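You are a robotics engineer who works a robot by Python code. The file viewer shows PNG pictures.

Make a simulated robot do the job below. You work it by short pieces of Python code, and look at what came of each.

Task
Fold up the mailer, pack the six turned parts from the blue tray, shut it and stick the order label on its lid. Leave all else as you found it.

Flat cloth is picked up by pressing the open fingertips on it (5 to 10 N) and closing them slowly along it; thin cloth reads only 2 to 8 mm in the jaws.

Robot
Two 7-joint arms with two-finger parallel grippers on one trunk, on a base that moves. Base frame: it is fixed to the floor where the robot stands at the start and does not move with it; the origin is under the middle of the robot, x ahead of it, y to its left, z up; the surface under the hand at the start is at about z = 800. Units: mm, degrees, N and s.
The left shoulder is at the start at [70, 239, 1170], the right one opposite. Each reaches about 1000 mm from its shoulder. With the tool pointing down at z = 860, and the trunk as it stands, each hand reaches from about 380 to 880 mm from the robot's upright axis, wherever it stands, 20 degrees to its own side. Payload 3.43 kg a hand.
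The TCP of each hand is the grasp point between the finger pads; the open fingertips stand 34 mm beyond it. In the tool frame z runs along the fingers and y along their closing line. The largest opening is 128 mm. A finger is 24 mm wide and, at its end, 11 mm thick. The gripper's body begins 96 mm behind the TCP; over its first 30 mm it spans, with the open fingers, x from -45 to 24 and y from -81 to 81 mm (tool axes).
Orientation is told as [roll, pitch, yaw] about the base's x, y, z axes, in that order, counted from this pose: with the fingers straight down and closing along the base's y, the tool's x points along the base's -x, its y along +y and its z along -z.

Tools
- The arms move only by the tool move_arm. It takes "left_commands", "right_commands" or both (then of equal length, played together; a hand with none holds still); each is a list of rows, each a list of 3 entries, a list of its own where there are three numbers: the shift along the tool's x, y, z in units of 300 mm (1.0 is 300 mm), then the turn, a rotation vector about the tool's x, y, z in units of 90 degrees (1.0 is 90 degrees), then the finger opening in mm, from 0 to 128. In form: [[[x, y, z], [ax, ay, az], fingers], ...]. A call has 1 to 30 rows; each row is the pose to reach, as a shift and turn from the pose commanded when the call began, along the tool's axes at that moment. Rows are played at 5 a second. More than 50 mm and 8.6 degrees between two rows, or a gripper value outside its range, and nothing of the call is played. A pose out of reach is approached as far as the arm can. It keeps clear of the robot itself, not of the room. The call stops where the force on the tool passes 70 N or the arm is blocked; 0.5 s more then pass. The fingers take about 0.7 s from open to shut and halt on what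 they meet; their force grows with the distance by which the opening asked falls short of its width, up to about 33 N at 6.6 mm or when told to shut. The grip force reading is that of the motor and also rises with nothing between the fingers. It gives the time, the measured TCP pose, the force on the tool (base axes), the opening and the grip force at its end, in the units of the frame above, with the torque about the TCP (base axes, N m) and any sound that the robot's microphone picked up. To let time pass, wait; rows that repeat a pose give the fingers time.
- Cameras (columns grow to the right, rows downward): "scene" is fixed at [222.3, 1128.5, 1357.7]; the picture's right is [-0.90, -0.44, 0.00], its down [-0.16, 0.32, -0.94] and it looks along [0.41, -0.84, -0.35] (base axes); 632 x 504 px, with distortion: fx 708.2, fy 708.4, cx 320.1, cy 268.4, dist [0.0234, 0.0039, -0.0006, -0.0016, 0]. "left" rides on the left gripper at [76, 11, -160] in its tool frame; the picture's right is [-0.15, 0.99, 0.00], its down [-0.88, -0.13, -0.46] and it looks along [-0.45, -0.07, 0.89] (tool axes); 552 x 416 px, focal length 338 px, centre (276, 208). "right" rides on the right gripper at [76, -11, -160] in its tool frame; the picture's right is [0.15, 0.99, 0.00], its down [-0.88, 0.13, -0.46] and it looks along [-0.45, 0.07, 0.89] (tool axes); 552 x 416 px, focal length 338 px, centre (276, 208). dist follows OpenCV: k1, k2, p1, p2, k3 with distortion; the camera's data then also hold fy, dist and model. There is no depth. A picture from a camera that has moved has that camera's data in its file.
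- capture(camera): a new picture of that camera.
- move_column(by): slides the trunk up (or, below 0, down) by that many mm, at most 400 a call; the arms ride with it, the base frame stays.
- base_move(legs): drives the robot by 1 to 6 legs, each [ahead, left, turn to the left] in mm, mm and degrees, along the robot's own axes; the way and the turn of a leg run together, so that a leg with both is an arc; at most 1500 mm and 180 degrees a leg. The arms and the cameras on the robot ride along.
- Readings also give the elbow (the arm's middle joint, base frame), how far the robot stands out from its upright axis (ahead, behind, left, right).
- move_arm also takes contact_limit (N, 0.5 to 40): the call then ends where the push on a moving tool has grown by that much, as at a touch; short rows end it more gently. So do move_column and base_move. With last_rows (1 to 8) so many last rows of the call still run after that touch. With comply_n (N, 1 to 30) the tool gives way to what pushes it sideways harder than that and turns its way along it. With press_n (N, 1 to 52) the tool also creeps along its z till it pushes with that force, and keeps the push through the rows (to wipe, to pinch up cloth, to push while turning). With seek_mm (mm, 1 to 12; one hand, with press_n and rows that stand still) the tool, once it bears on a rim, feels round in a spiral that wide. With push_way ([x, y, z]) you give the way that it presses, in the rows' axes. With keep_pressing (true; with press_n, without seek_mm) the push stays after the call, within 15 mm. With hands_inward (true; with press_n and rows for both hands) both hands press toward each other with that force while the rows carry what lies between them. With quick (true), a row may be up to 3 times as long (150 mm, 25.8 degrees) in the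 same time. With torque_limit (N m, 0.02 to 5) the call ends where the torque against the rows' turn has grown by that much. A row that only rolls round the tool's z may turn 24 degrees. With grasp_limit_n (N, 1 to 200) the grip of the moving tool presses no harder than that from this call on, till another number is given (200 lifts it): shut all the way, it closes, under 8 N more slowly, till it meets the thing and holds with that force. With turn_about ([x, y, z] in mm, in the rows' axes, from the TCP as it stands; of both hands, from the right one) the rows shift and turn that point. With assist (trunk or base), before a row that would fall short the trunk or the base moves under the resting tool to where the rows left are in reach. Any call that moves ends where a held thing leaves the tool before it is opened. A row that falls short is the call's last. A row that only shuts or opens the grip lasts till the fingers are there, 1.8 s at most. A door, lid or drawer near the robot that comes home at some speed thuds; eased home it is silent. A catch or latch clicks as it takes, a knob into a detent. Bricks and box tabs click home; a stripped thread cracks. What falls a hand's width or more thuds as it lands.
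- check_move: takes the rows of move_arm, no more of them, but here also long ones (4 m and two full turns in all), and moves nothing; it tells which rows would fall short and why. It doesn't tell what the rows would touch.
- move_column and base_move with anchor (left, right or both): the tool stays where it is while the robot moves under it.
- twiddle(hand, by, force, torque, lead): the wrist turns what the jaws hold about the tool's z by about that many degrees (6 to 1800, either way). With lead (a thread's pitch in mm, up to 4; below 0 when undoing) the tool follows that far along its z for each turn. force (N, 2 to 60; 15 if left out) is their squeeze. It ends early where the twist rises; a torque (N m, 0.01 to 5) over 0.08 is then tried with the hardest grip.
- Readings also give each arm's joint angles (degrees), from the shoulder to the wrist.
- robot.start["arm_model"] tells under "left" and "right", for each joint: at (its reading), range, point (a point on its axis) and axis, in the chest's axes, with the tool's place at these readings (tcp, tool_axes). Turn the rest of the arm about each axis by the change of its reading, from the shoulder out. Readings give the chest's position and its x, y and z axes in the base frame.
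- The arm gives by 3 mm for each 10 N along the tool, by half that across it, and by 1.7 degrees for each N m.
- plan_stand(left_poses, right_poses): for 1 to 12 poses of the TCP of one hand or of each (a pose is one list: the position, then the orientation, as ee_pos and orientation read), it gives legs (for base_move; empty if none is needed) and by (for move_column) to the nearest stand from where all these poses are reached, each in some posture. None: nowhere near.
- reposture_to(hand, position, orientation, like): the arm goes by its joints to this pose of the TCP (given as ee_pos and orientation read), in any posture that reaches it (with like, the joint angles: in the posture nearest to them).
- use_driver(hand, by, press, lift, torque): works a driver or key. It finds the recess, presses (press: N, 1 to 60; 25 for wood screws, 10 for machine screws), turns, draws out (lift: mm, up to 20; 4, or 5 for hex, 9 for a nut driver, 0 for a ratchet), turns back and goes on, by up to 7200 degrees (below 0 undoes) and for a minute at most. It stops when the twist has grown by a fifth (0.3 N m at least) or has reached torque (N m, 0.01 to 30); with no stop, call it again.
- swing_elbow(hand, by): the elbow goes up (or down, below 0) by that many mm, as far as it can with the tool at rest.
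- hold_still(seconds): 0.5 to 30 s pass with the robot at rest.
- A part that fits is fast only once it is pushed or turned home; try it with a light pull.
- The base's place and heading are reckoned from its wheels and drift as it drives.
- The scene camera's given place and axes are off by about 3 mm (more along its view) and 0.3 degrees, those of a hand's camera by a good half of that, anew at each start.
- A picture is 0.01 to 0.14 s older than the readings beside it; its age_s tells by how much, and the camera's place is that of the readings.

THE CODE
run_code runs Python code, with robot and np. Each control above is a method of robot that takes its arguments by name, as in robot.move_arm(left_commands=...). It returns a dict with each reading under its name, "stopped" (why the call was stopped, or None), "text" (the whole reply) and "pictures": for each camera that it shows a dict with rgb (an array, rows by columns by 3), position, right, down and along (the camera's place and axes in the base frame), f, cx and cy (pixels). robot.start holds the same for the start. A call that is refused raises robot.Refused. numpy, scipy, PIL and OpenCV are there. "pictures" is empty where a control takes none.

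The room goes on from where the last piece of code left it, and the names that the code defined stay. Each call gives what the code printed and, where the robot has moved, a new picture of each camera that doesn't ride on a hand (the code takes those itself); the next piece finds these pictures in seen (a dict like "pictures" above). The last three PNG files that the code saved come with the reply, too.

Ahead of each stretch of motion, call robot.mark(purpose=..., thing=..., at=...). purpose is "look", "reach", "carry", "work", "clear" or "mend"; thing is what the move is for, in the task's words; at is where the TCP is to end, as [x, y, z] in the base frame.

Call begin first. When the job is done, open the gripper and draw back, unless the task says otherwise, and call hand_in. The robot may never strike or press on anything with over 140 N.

Request:
begin()

```text
The code runs in /workdir/runs/start0.
t: 0.0
left_ee_pos: [610.6, -29.8, 1092.4]
left_orientation: [0.1, 0.1, 0.0]
left_ft_force: [0.2, 0.2, -0.3]
left_torque: [0.0, -0.03, -0.03]
left_opening: 128.1
left_grasp_force: 0.0
left_joint angles: [98.5, 9.3, -77.4, 82.6, -83.3, 104.8, -105.0]
left_elbow: [494.3, 276.8, 1241.0]
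right_ee_pos: [358.6, -484.9, 1020.3]
right_orientation: [0.2, 0.1, 0.1]
right_ft_force: [0.7, 0.1, 1.1]
right_torque: [0.02, -0.01, 0.01]
right_opening: 127.9
right_grasp_force: 0.0
right_joint angles: [17.0, 108.6, -14.2, 131.3, -74.3, 81.0, -145.0]
right_elbow: [63.1, -648.4, 1302.4]
trunk travel left (down, up): [-650.0, 290.0]
robot x, y, heading: [1.6, -2.1, -0.0]
stands out: [659.0, 299.0, 349.0, 735.0]
chest position: [4.6, -1.4, 1169.5]
chest axes: [[1.0, 0.0, -0.0033], [0.0, 1.0, 0.002], [0.0033, -0.002, 1.0]]
at 0 s; pictures: scene
```

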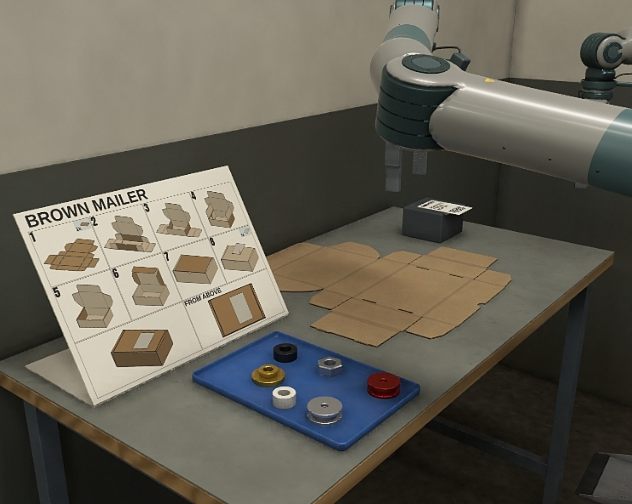

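```python
from PIL import Image
import cv2, json
print({k:(v if k not in('pictures',) else list(v.keys())) for k,v in robot.start.items() if k!='text'})
def save(p,name,scale=1):
    im=Image.fromarray(p['rgb'].astype(np.uint8))
    if scale!=1: im=im.resize((int(im.width*scale),int(im.height*scale)),Image.LANCZOS)
    im.save(name)
P={}
for c in ['scene','left','right']:
    r=robot.capture(camera=c)
    P[c]=r['pictures'][c]
    print(c,{k:v for k,v in P[c].items() if k!='rgb'})
save(P['scene'],'s0.png',2.5);save(P['left'],'l0.png',2);save(P['right'],'r0.png',2)
```

```text
{'stopped': None, 't': 0.0, 'left_ee_pos': [610.6, -29.8, 1092.4], 'left_orientation': [0.1, 0.1, 0.0], 'left_ft_force': [0.2, 0.2, -0.3], 'left_torque': [0.0, -0.03, -0.03], 'left_opening': 128.1, 'left_grasp_force': 0.0, 'left_joint angles': [98.5, 9.3, -77.4, 82.6, -83.3, 104.8, -105.0], 'left_elbow': [494.3, 276.8, 1241.0], 'right_ee_pos': [358.6, -484.9, 1020.3], 'right_orientation': [0.2, 0.1, 0.1], 'right_ft_force': [0.7, 0.1, 1.1], 'right_torque': [0.02, -0.01, 0.01], 'right_opening': 127.9, 'right_grasp_force': 0.0, 'right_joint angles': [17.0, 108.6, -14.2, 131.3, -74.3, 81.0, -145.0], 'right_elbow': [63.1, -648.4, 1302.4], 'trunk travel left (down, up)': [-650.0, 290.0], 'robot x, y, heading': [1.6, -2.1, -0.0], 'stands out': [659.0, 299.0, 349.0, 735.0], 'chest position': [4.6, -1.4, 1169.5], 'chest axes': [[1.0, 0.0, -0.0033], [0.0, 1.0, 0.002], [0.0033, -0.002, 1.0]], 'pictures': ['scene', 'right', 'left'], 'arm_model': {'left': {'at': [98.52, 9.32, -77.38, 82.57, -83.33, 104.76, -104.97], 'range': [[-66.0, 170.0], [-23.0, 147.0], [-147.0, 147.0], [2.0, 144.0], [-164.0, 164.0], [-115.0, 115.0], [-172.0, 172.0]], 'point': [[66.2, 165.6, 0.3], [66.2, 241.8, 0.1], [191.5, 262.6, 19.3], [488.0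, 279.8, 71.9], [545.8, 188.6, 103.6], [602.7, -25.0, 162.9], [603.0, -25.2, 107.9]], 'axis': [[0.0, -1.0, 0.002], [-0.1514, 0.002, 0.9885], [-0.9754, -0.1622, -0.1491], [0.1827, -0.2174, -0.9588], [-0.2483, 0.9334, -0.259], [0.9661, 0.2582, 0.0045], [-0.0055, 0.0031, 1.0]], 'slides': [False, False, False, False, False, False, False], 'tcp': [604.0, -25.8, -73.1], 'tool_axes': [[-1.0, 0.0001, -0.0055], [0.0001, 1.0, -0.0031], [0.0055, -0.0031, -1.0]]}, 'right': {'at': [16.97, 108.6, -14.17, 131.27, -74.28, 81.0, -145.02], 'range': [[-66.0, 170.0], [-23.0, 147.0], [-147.0, 147.0], [2.0, 144.0], [-164.0, 164.0], [-115.0, 115.0], [-172.0, 172.0]], 'point': [[66.2, -161.0, 0.9], [66.2, -237.1, 1.0], [54.1, -358.9, 40.4], [58.3, -645.4, 134.5], [164.7, -609.4, 126.8], [350.0, -479.8, 91.6], [350.3, -479.9, 36.6]], 'axis': [[0.0, -1.0, 0.002], [-0.9555, -0.0006, -0.295], [-0.0941, -0.9472, 0.3066], [-0.0371, 0.3111, 0.9497], [0.8098, 0.5662, -0.1538], [-0.5737, 0.8191, -0.0053], [0.0053, -0.0028, -1.0]], 'slides': [False, False, False, False, False, False, False], 'tcp': [351.3, -480.4, -144.4], 'tool_axes': [[-1.0, -0.0005, -0.0053], [-0.0005, 1.0, -0.0028], [0.0053, -0.0028, -1.0]]}}}
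scene {'position': array([ 222.3, 1128.5, 1357.7]), 'right': array([-0.8979, -0.4402,  0.    ]), 'down': array([-0.1553,  0.3169, -0.9357]), 'along': array([ 0.4118, -0.8401, -0.3529]), 'f': 708.2, 'cx': 320.1, 'cy': 268.4, 'fy': 708.4, 'dist': array([ 0.0234,  0.0039, -0.0006, -0.0016,  0.    ]), 'model': 'radial', 'age_s': 0.044}
left {'position': array([ 535.3,  -20.2, 1252.5]), 'right': array([ 1.471e-01,  9.891e-01, -1.000e-04]), 'down': array([ 0.8809, -0.131 ,  0.4547]), 'along': array([ 0.4497, -0.067 , -0.8907]), 'f': 338.4, 'cx': 276.0, 'cy': 208.0, 'age_s': 0.051}
right {'position': array([ 282.6, -495. , 1180.5]), 'right': array([-0.1468,  0.9891,  0.0015]), 'down': array([0.8811, 0.1301, 0.4548]), 'along': array([ 0.4496,  0.0681, -0.8906]), 'f': 338.4, 'cx': 276.0, 'cy': 208.0, 'age_s': 0.033}
at 0 s; pictures: s0.png, l0.png, r0.png
```

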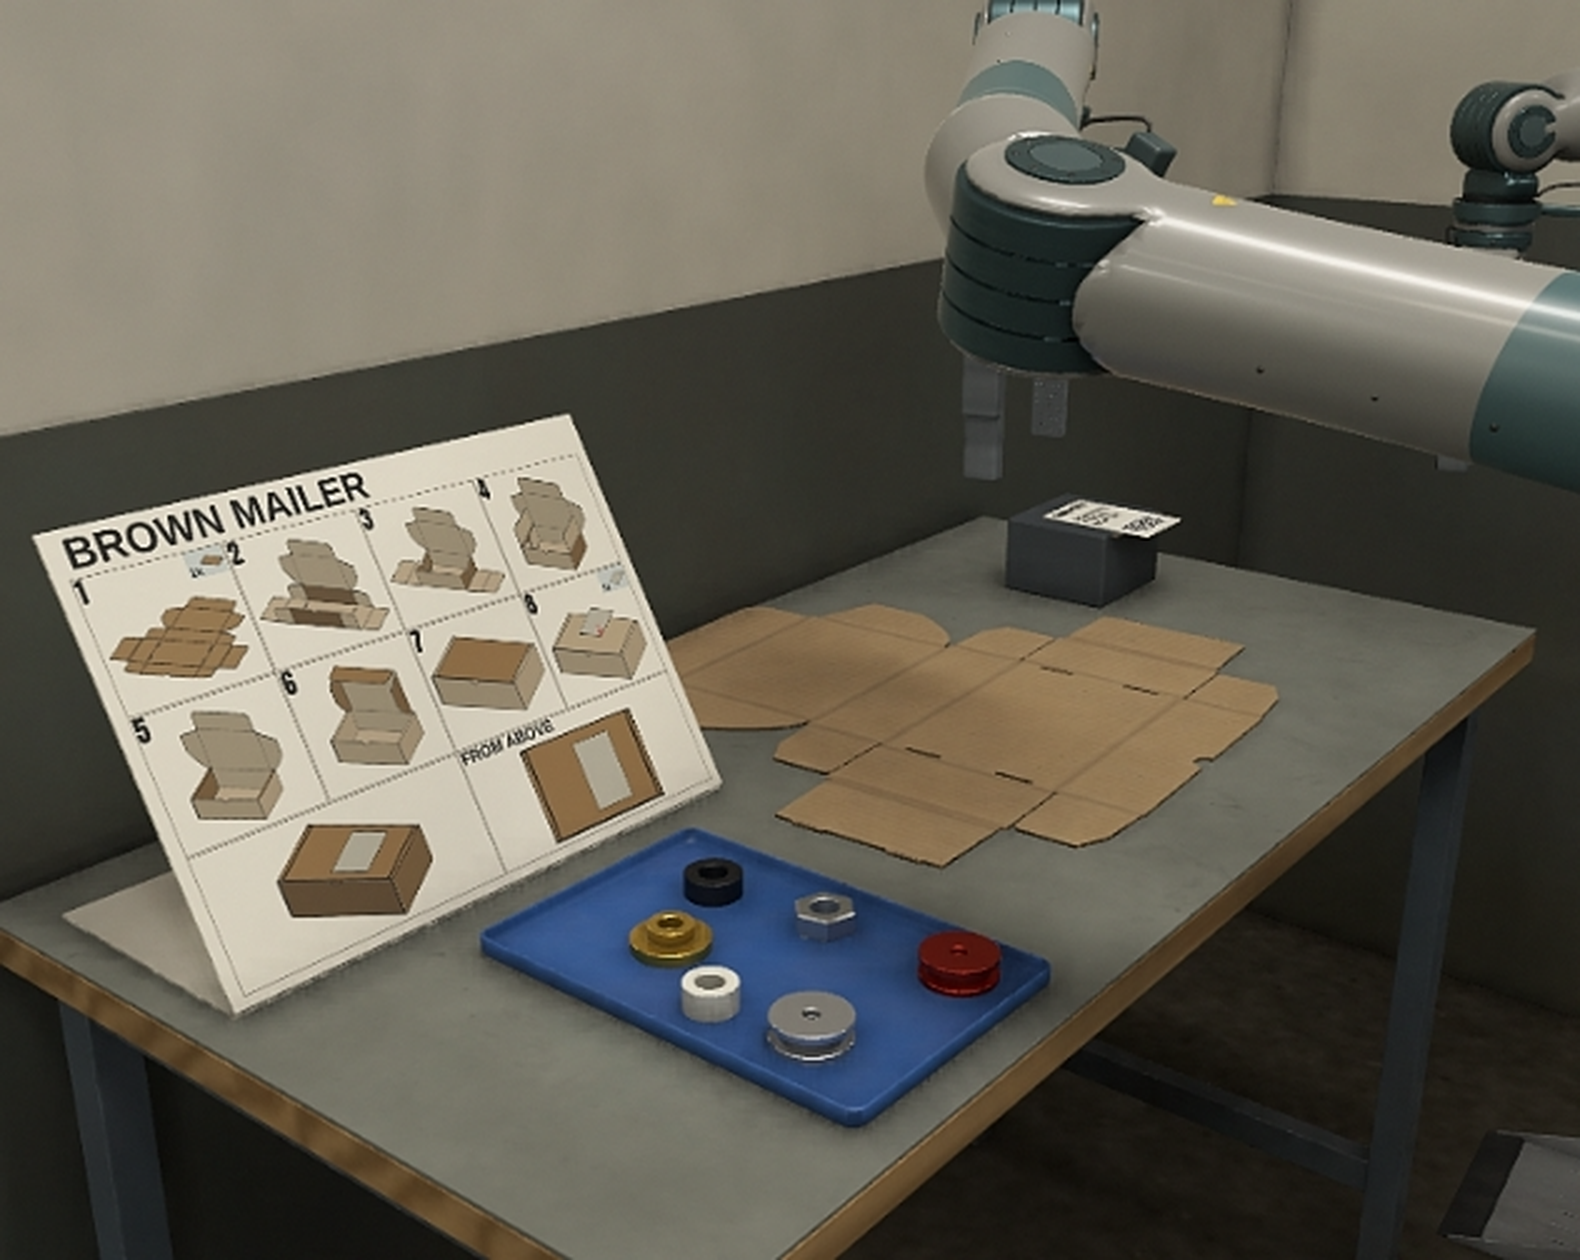

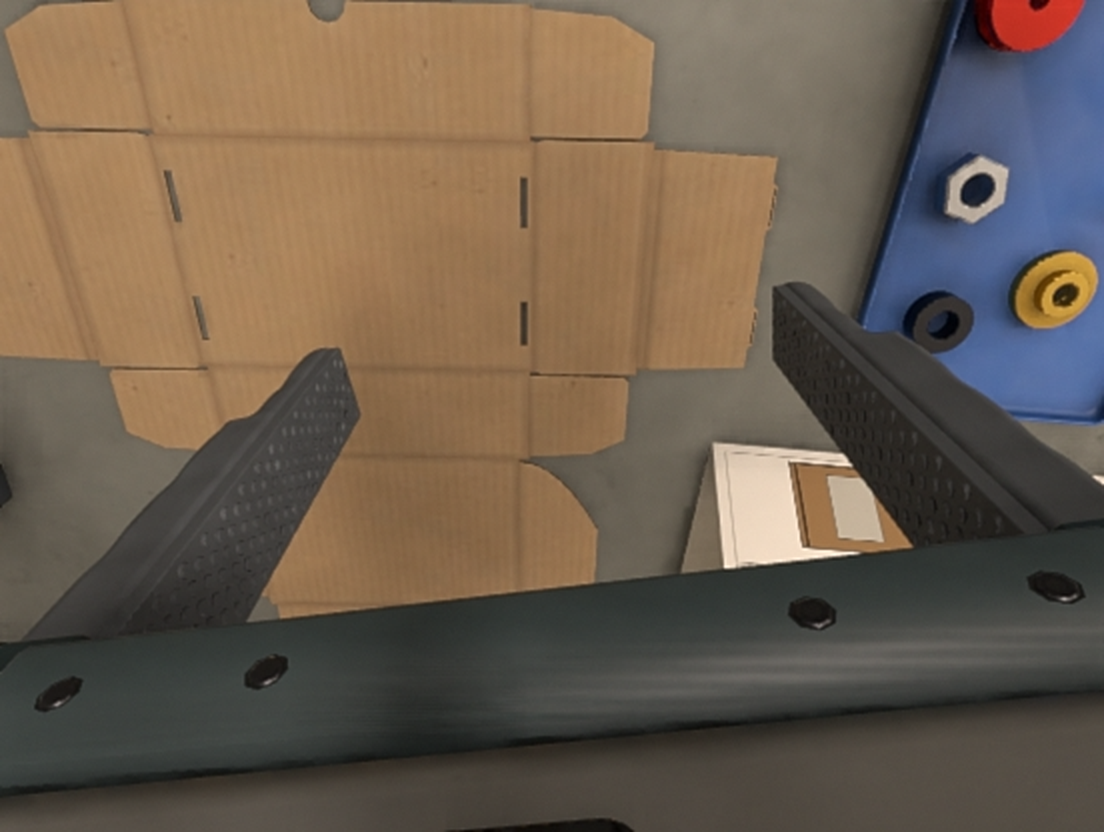

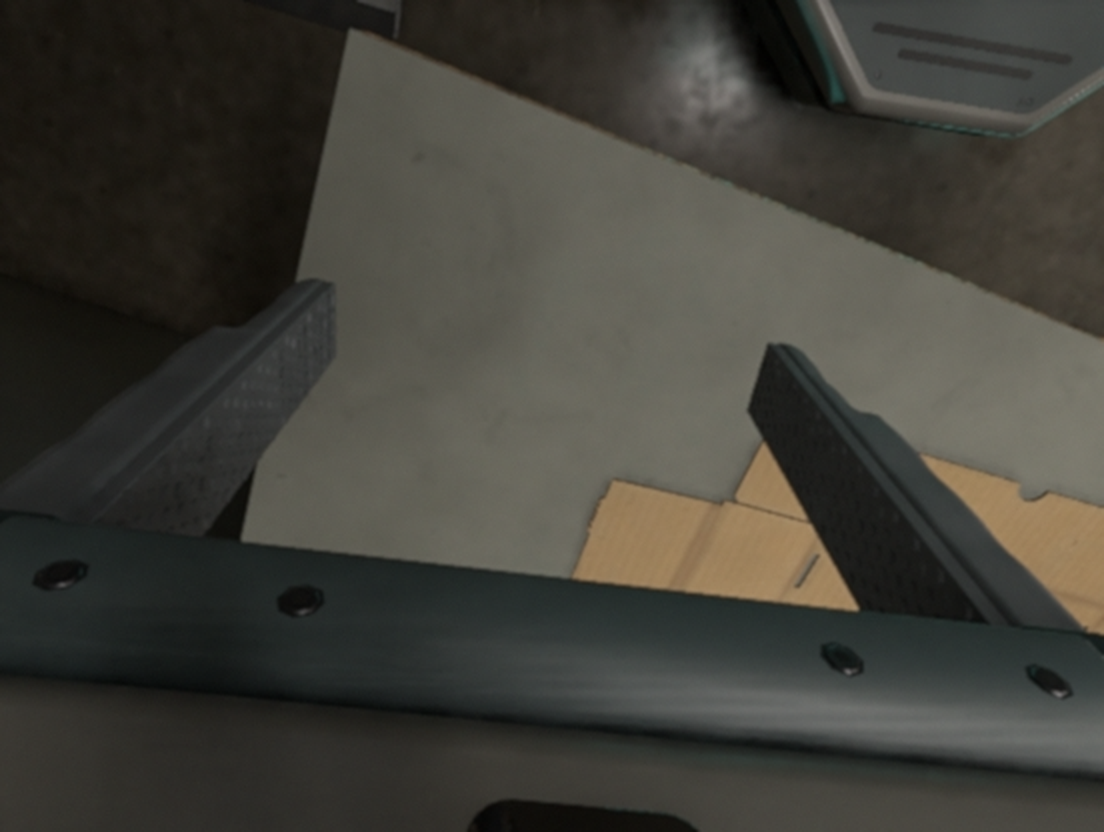

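```python
from scipy.spatial.transform import Rotation as Rot
def proj(p,X):
    X=np.asarray(X,float); d=X-p['position']
    x=d@p['right']/(d@p['along']); y=d@p['down']/(d@p['along'])
    if 'dist' in p and p.get('dist') is not None:
        k1,k2,p1,p2,k3=p['dist']; r2=x*x+y*y; f=1+k1*r2+k2*r2*r2+k3*r2**3
        x,y=x*f+2*p1*x*y+p2*(r2+2*x*x), y*f+p1*(r2+2*y*y)+2*p2*x*y
    return np.stack([p['cx']+p['f']*x,p['cy']+p.get('fy',p['f'])*y],-1)
def ray(p,u,v):
    x=(u-p['cx'])/p['f']; y=(v-p['cy'])/p.get('fy',p['f'])
    if 'dist' in p and p.get('dist') is not None:
        k1,k2,p1,p2,k3=p['dist']; x0,y0=x,y
        for i in range(10):
            r2=x*x+y*y; f=1+k1*r2+k2*r2*r2+k3*r2**3
            x,y=(x0-2*p1*x*y-p2*(r2+2*x*x))/f,(y0-p1*(r2+2*y*y)-2*p2*x*y)/f
    d=p['along']+x*p['right']+y*p['down']; return d/np.linalg.norm(d)
def onz(p,u,v,z):
    d=ray(p,u,v); return p['position']+d*(z-p['position'][2])/d[2]
def tri(obs):
    A=np.zeros((3,3));b=np.zeros(3)
    for p,u,v in obs:
        d=ray(p,u,v);M=np.eye(3)-np.outer(d,d);A+=M;b+=M@p['position']
    X=np.linalg.solve(A,b)
    return X,[np.round(proj(p,X)-[u,v],1) for p,u,v in obs]
def ortho(p,z,x0,x1,y0,y1,s=2,name=None,grid=50):
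    # up = +x, left = +y
    xs=np.arange(x1,x0,-1/s); ys=np.arange(y1,y0,-1/s)
    X,Y=np.meshgrid(xs,ys,indexing='ij')
    uv=proj(p,np.stack([X,Y,np.full_like(X,z)],-1)).astype(np.float32)
    im=cv2.remap(p['rgb'].astype(np.uint8),uv[...,0],uv[...,1],cv2.INTER_CUBIC)
    im=np.ascontiguousarray(im)
    if grid:
        for x in np.arange(np.ceil(x0/grid)*grid,x1,grid):
            r=int(round((x1-x)*s)); cv2.line(im,(0,r),(12,r),(0,255,255),1); cv2.putText(im,str(int(x)),(14,r+4),0,0.4,(0,255,255),1)
            for y in np.arange(np.ceil(y0/grid)*grid,y1,grid):
                c=int(round((y1-y)*s)); cv2.drawMarker(im,(c,r),(0,255,255),cv2.MARKER_CROSS,5,1)
        for y in np.arange(np.ceil(y0/grid)*grid,y1,grid):
            c=int(round((y1-y)*s)); cv2.putText(im,str(int(y)),(c-12,12),0,0.4,(0,255,255),1)
    if name: Image.fromarray(im).save(name)
    return im
def crop(p,u0,v0,u1,v1,s,name):
    im=Image.fromarray(p['rgb'].astype(np.uint8)).crop((u0,v0,u1,v1)); im=im.resize((int(im.width*s),int(im.height*s)),Image.BICUBIC); im.save(name)
P0=dict(P)
# average several scene frames
fr=[robot.capture(camera='scene')['pictures']['scene']['rgb'].astype(float) for i in range(8)]
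S0=dict(P['scene']); S0['rgb']=np.mean(fr,0)
fr=[robot.capture(camera='left')['pictures']['left']['rgb'].astype(float) for i in range(6)]
L0=dict(P['left']); L0['rgb']=np.mean(fr,0)
crop(S0,5,160,300,410,5,'sheet.png')
ortho(S0,802,300,1050,-600,650,1.2,'os.png')
ortho(L0,802,350,1050,-400,500,1.6,'ol.png')
```

```text
at 0 s; pictures: sheet.png, os.png, ol.png
```

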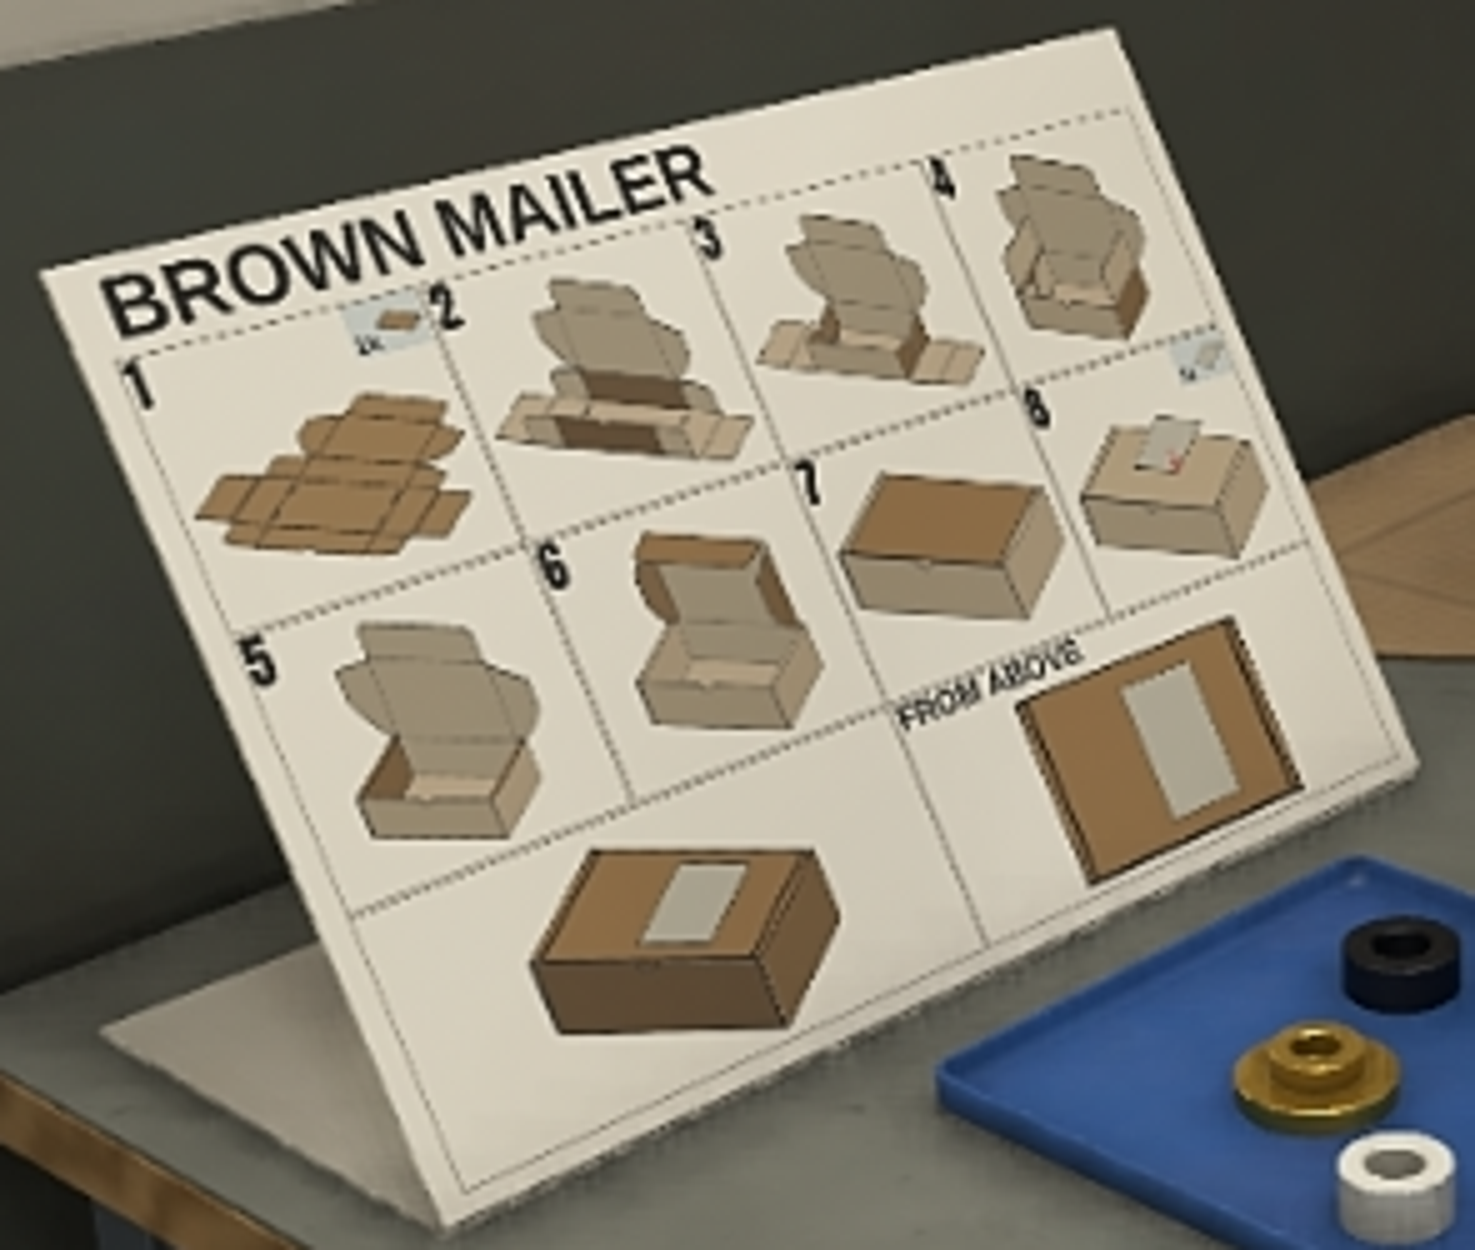

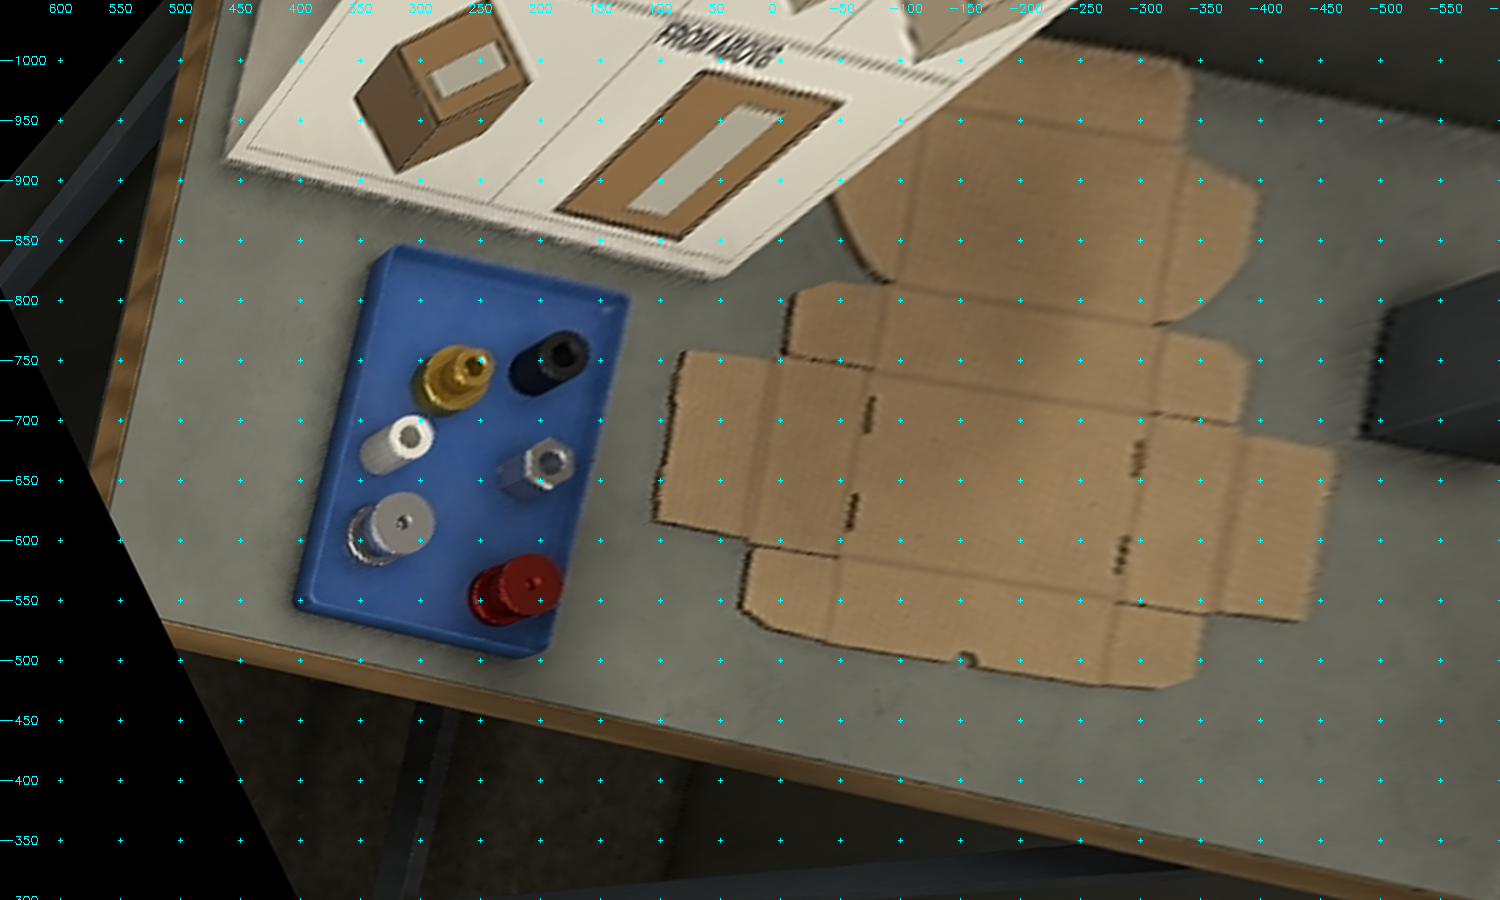

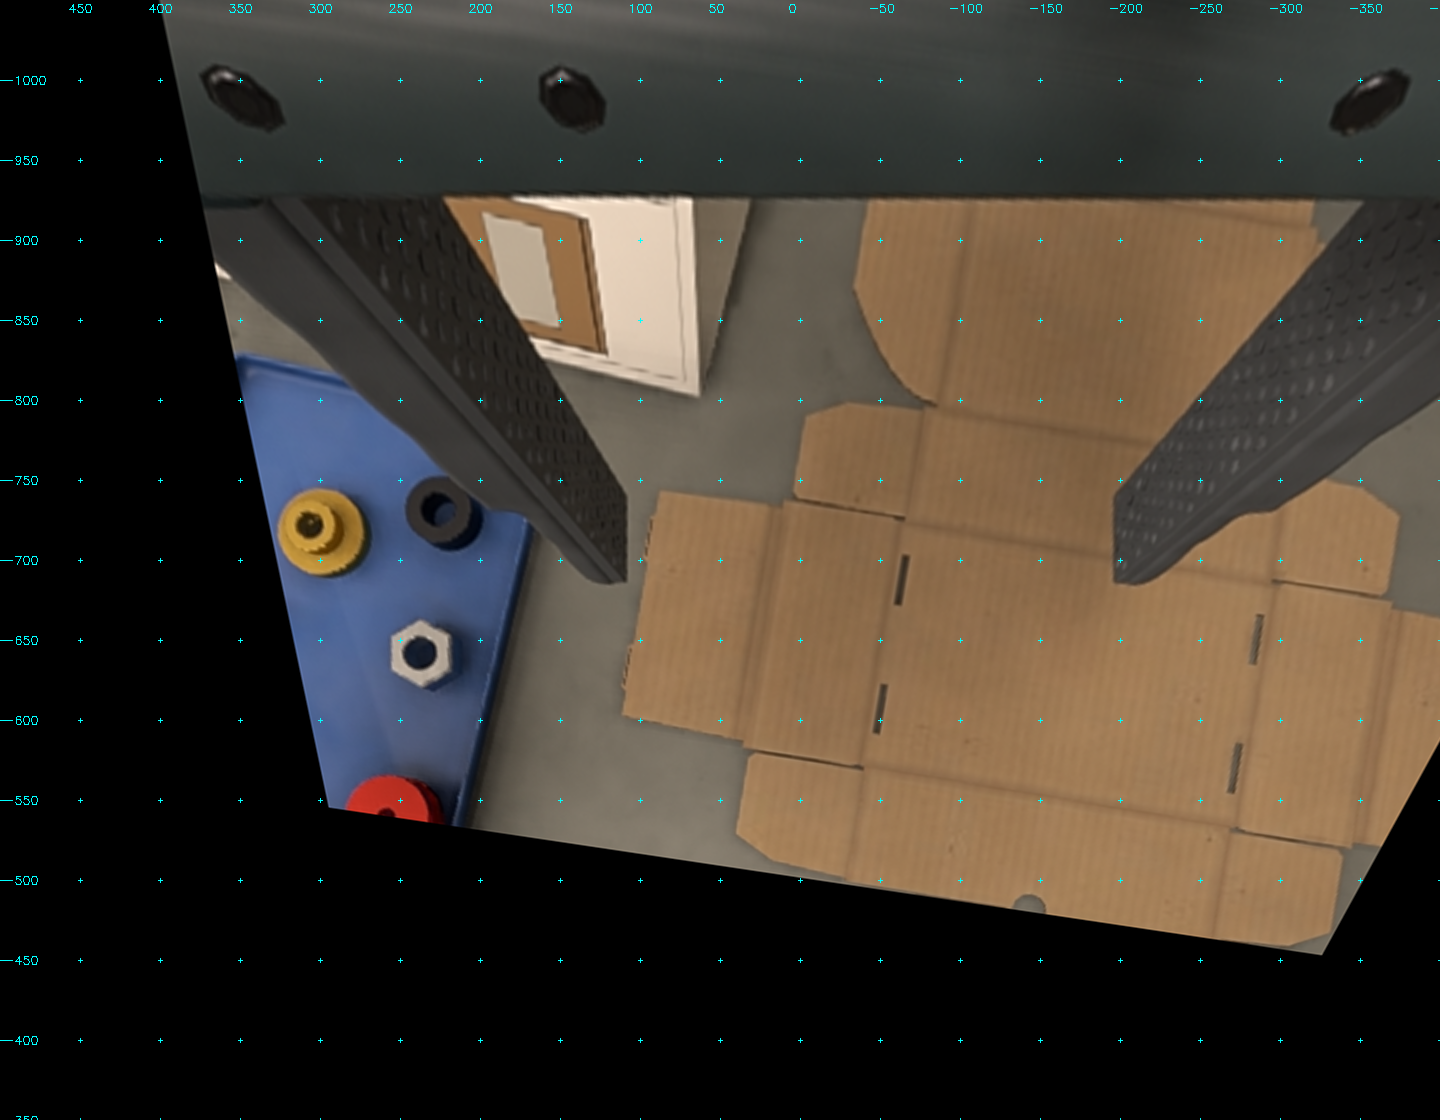

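```python
def from_ortho(p,z,x1,y1,s,c,r):
    X=np.array([x1-r/s,y1-c/s,z]); return proj(p,X)
fs=lambda c,r: from_ortho(S0,802,1050,650,1.2,c,r)
fl=lambda c,r: from_ortho(L0,802,1050,500,1.6,c,r)
pairs=[((869,414),(902,580)),((852,512),(880,709)),((1138,458),(1256,639)),((1122,554),(1235,768)),((685,352),(660,491)),((656,519),(623,714)),((872,367),(905,518)),((839,557),(862,768)),((1116,602),(1233,828))]
for a,b in pairs:
    X,e=tri([(S0,*fs(*a)),(L0,*fl(*b))]); print(X.round(1),e)
```

```text
[693.  -61.9 806.4] [array([3.3, 1.2]), array([1.8, 4.6])]
[612.4 -48.  807.5] [array([3.4, 0.7]), array([2.1, 4.9])]
[ 655.2 -279.1  809.6] [array([3.1, 0.5]), array([2.8, 4.4])]
[ 575.8 -264.3  811.4] [array([ 3.3, -0. ]), array([3.8, 5. ])]
[747.1  88.3 805.1] [array([2.4, 1.4]), array([1.2, 3.3])]
[608.6 111.2 805.8] [array([3.2, 0.9]), array([1.4, 4.4])]
[731.7 -63.9 806.1] [array([3.2, 1.4]), array([1.7, 4.4])]
[575.5 -36.9 808.2] [array([3.4, 0.5]), array([2.1, 5. ])]
[ 538.3 -263.9  810. ] [array([ 3. , -0.3]), array([3.8, 4.8])]
at 0 s; pictures: none, as the robot has not moved
```

```python
fr=[robot.capture(camera='right')['pictures']['right']['rgb'].astype(float) for i in range(6)]
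R0=dict(P['right']); R0['rgb']=np.mean(fr,0)
a=ortho(R0,803,430,630,-480,-80,3.5,'or.png')
b=ortho(L0,803,430,830,-480,-80,3.5,'ol.png')
ortho(L0,803,430,950,-150,250,3,'ol2.png');
```

```text
at 0 s; pictures: or.png, ol.png, ol2.png
```

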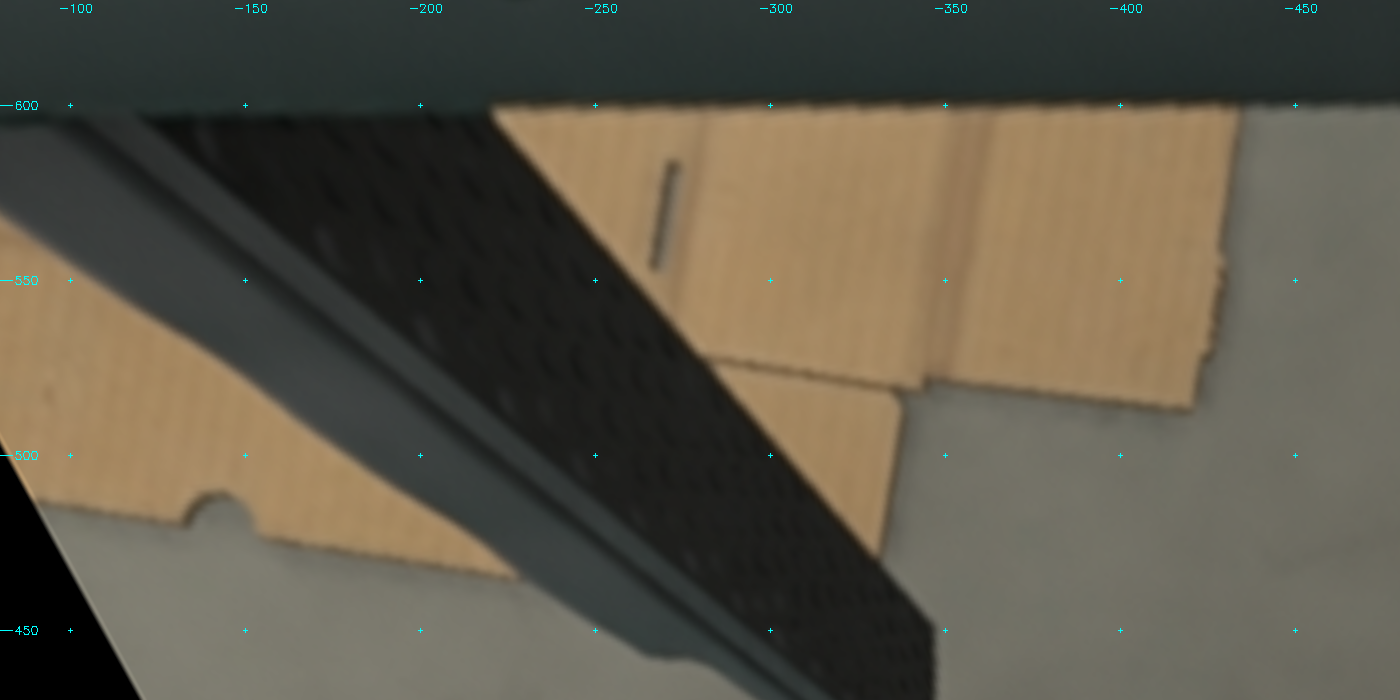

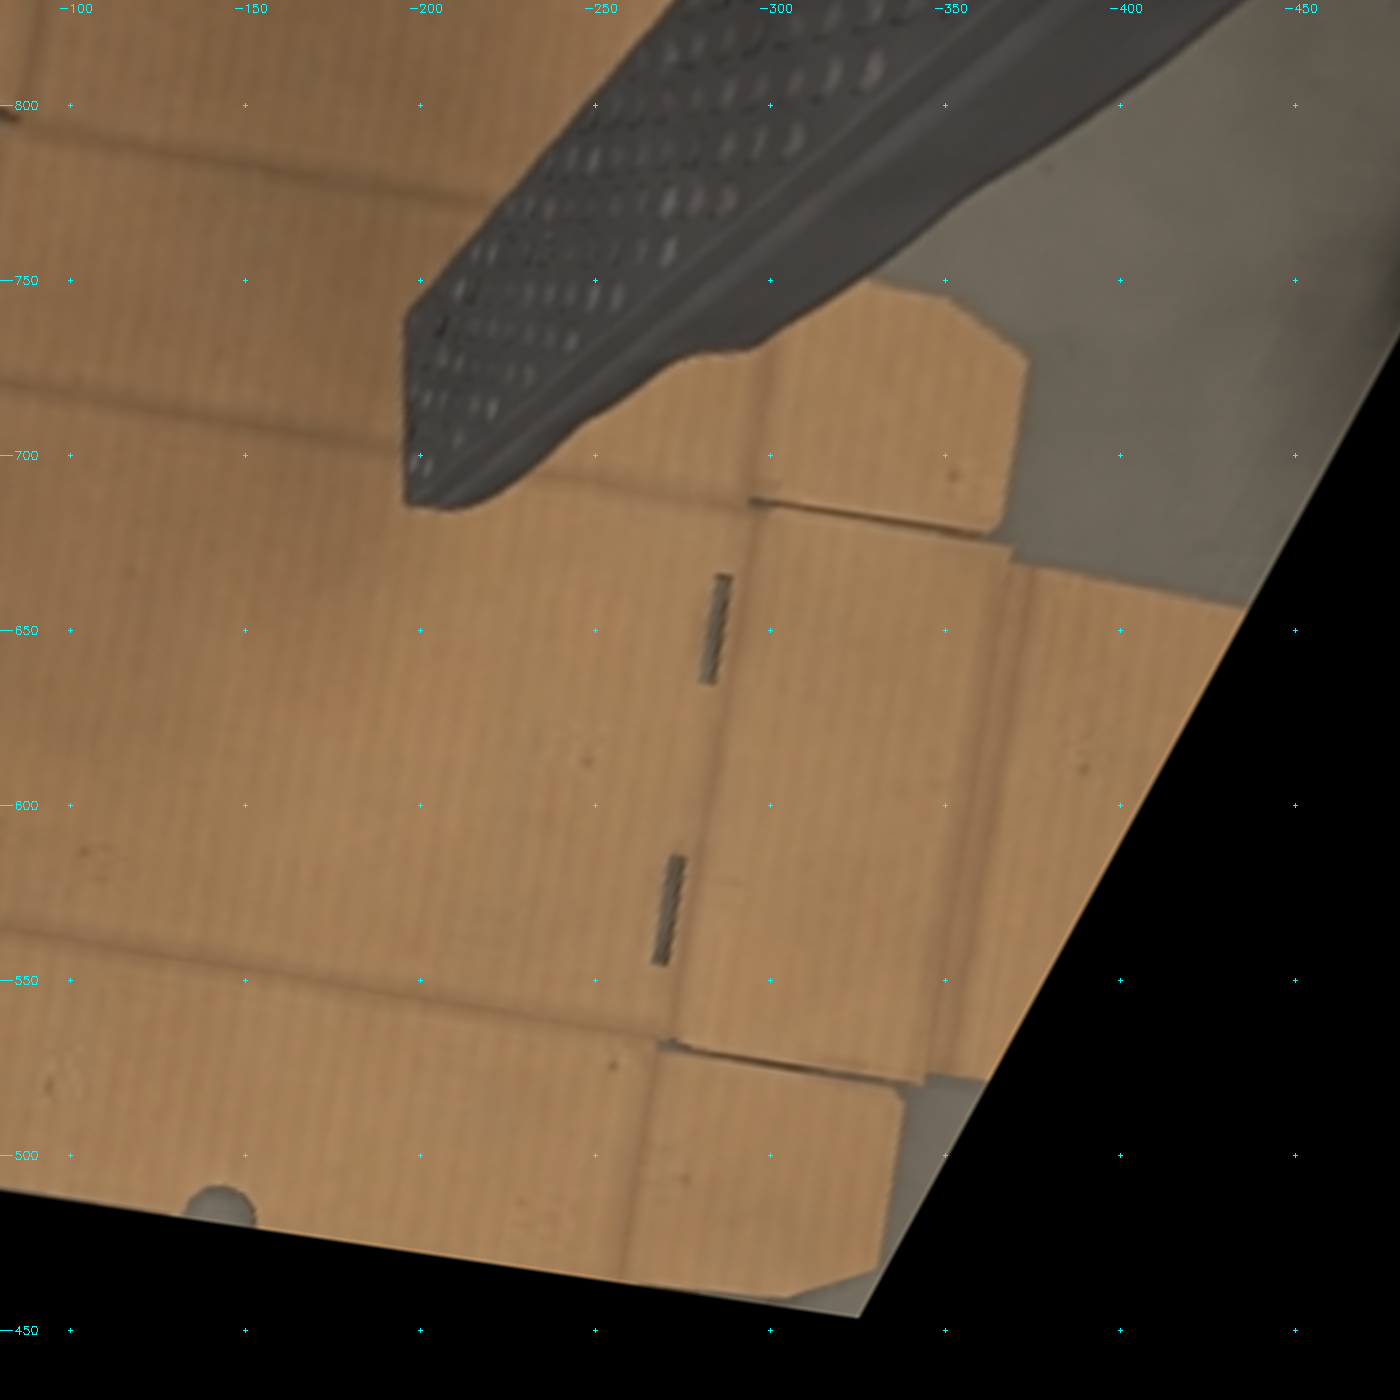

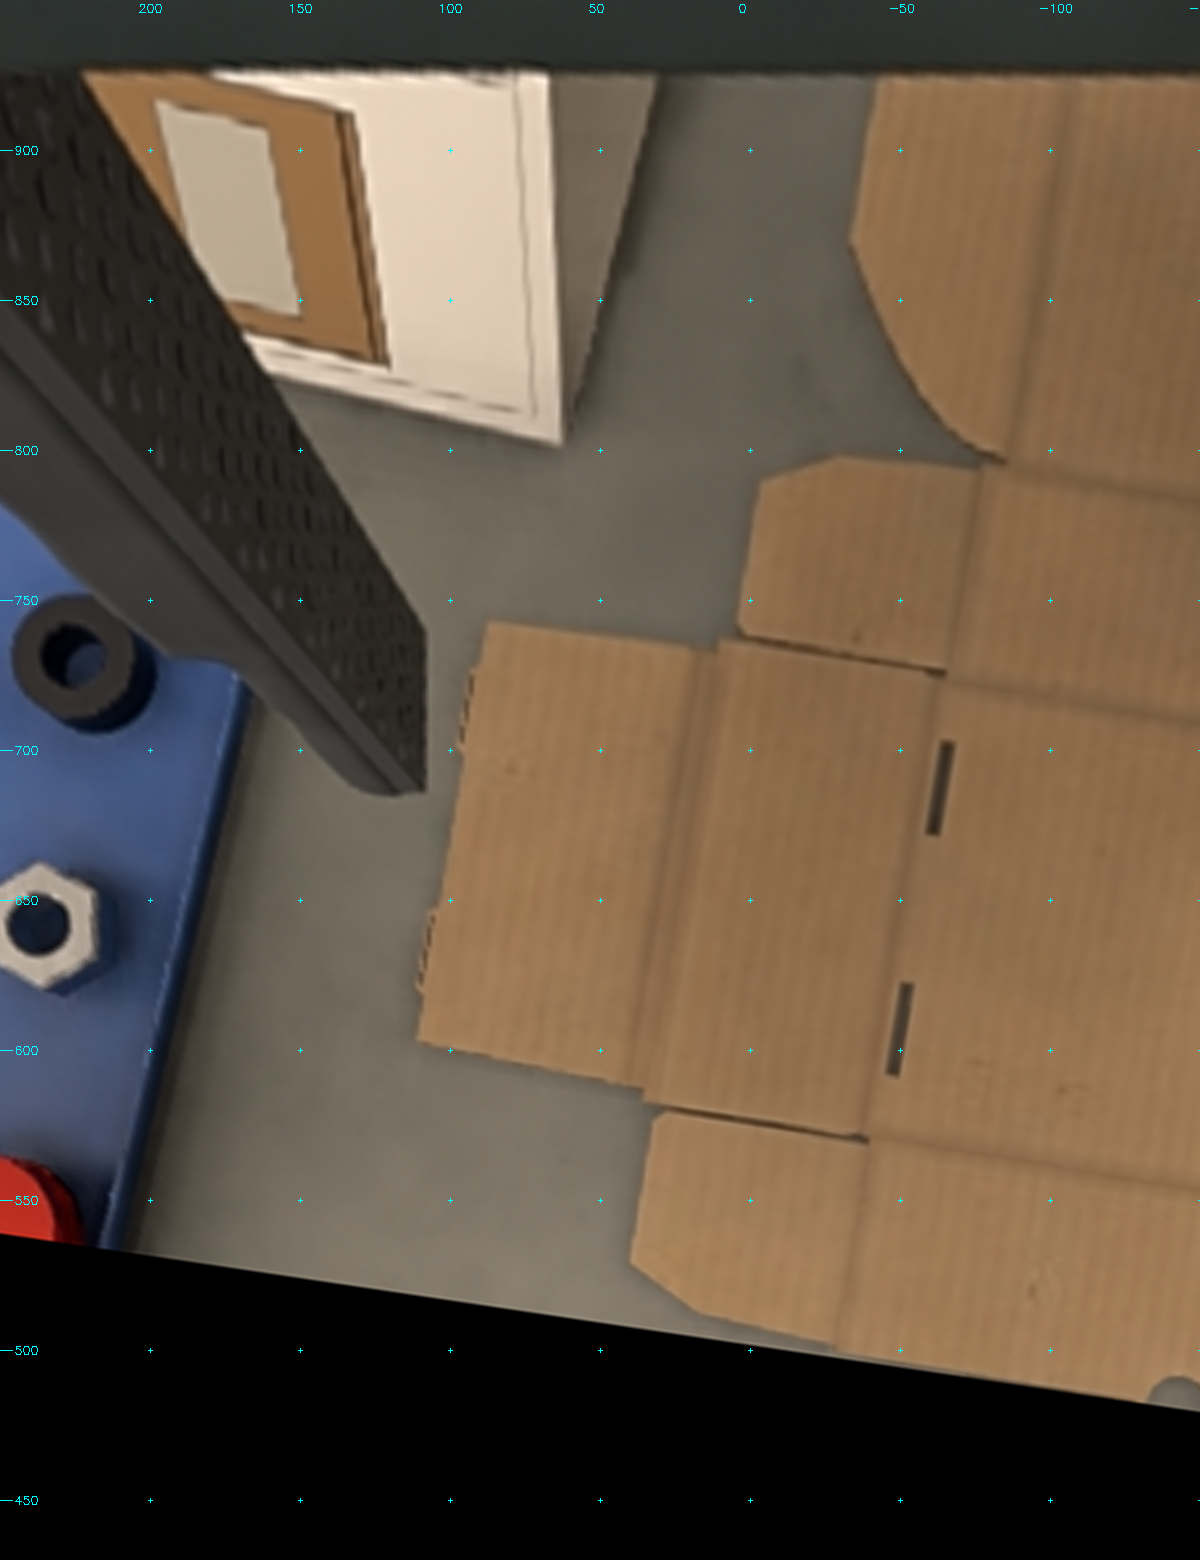

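```python
class Fr:
    def __init__(s,cx,cy,yaw,z=800.): s.set(cx,cy,yaw,z)
    def set(s,cx,cy,yaw,z=800.):
        s.o=np.array([cx,cy,z],float); s.yaw=yaw; s.R=Rot.from_euler('z',yaw,degrees=True).as_matrix()
    def W(s,p): return np.asarray(p,float)@s.R.T+s.o
    def L(s,X): return (np.asarray(X,float)-s.o)@s.R
B=Fr(628.75,-167.1,-9.5)
def orthoB(p,w,u0,u1,v0,v1,s=2,name=None,grid=50,F=None):
    F=F or B
    us=np.arange(u1,u0,-1/s); vs=np.arange(v1,v0,-1/s)
    U,V=np.meshgrid(us,vs,indexing='ij')
    uv=proj(p,F.W(np.stack([U,V,np.full_like(U,w)],-1))).astype(np.float32)
    im=np.ascontiguousarray(cv2.remap(np.clip(p['rgb'],0,255).astype(np.uint8),uv[...,0],uv[...,1],cv2.INTER_CUBIC))
    if grid:
        for x in np.arange(np.ceil(u0/grid)*grid,u1,grid):
            r=int(round((u1-x)*s)); cv2.putText(im,str(int(x)),(2,r+4),0,0.4,(0,255,255),1)
            for y in np.arange(np.ceil(v0/grid)*grid,v1,grid):
                c=int(round((v1-y)*s)); cv2.drawMarker(im,(c,r),(0,255,255),cv2.MARKER_CROSS,5,1)
        for y in np.arange(np.ceil(v0/grid)*grid,v1,grid):
            c=int(round((v1-y)*s)); cv2.putText(im,str(int(y)),(c-12,12),0,0.4,(0,255,255),1)
    if name: Image.fromarray(im).save(name)
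    return im
orthoB(L0,3,-170,330,-20,300,3.2,'b1.png',20)
orthoB(L0,3,-170,330,-300,20,3.2,'b2.png',20)
g=dict(L0); g['rgb']=np.clip(255*(L0['rgb']/255)**0.6,0,255)
crop(g,0,120,552,340,3,'f.png')
```

```text
at 0 s; pictures: b1.png, b2.png, f.png
```

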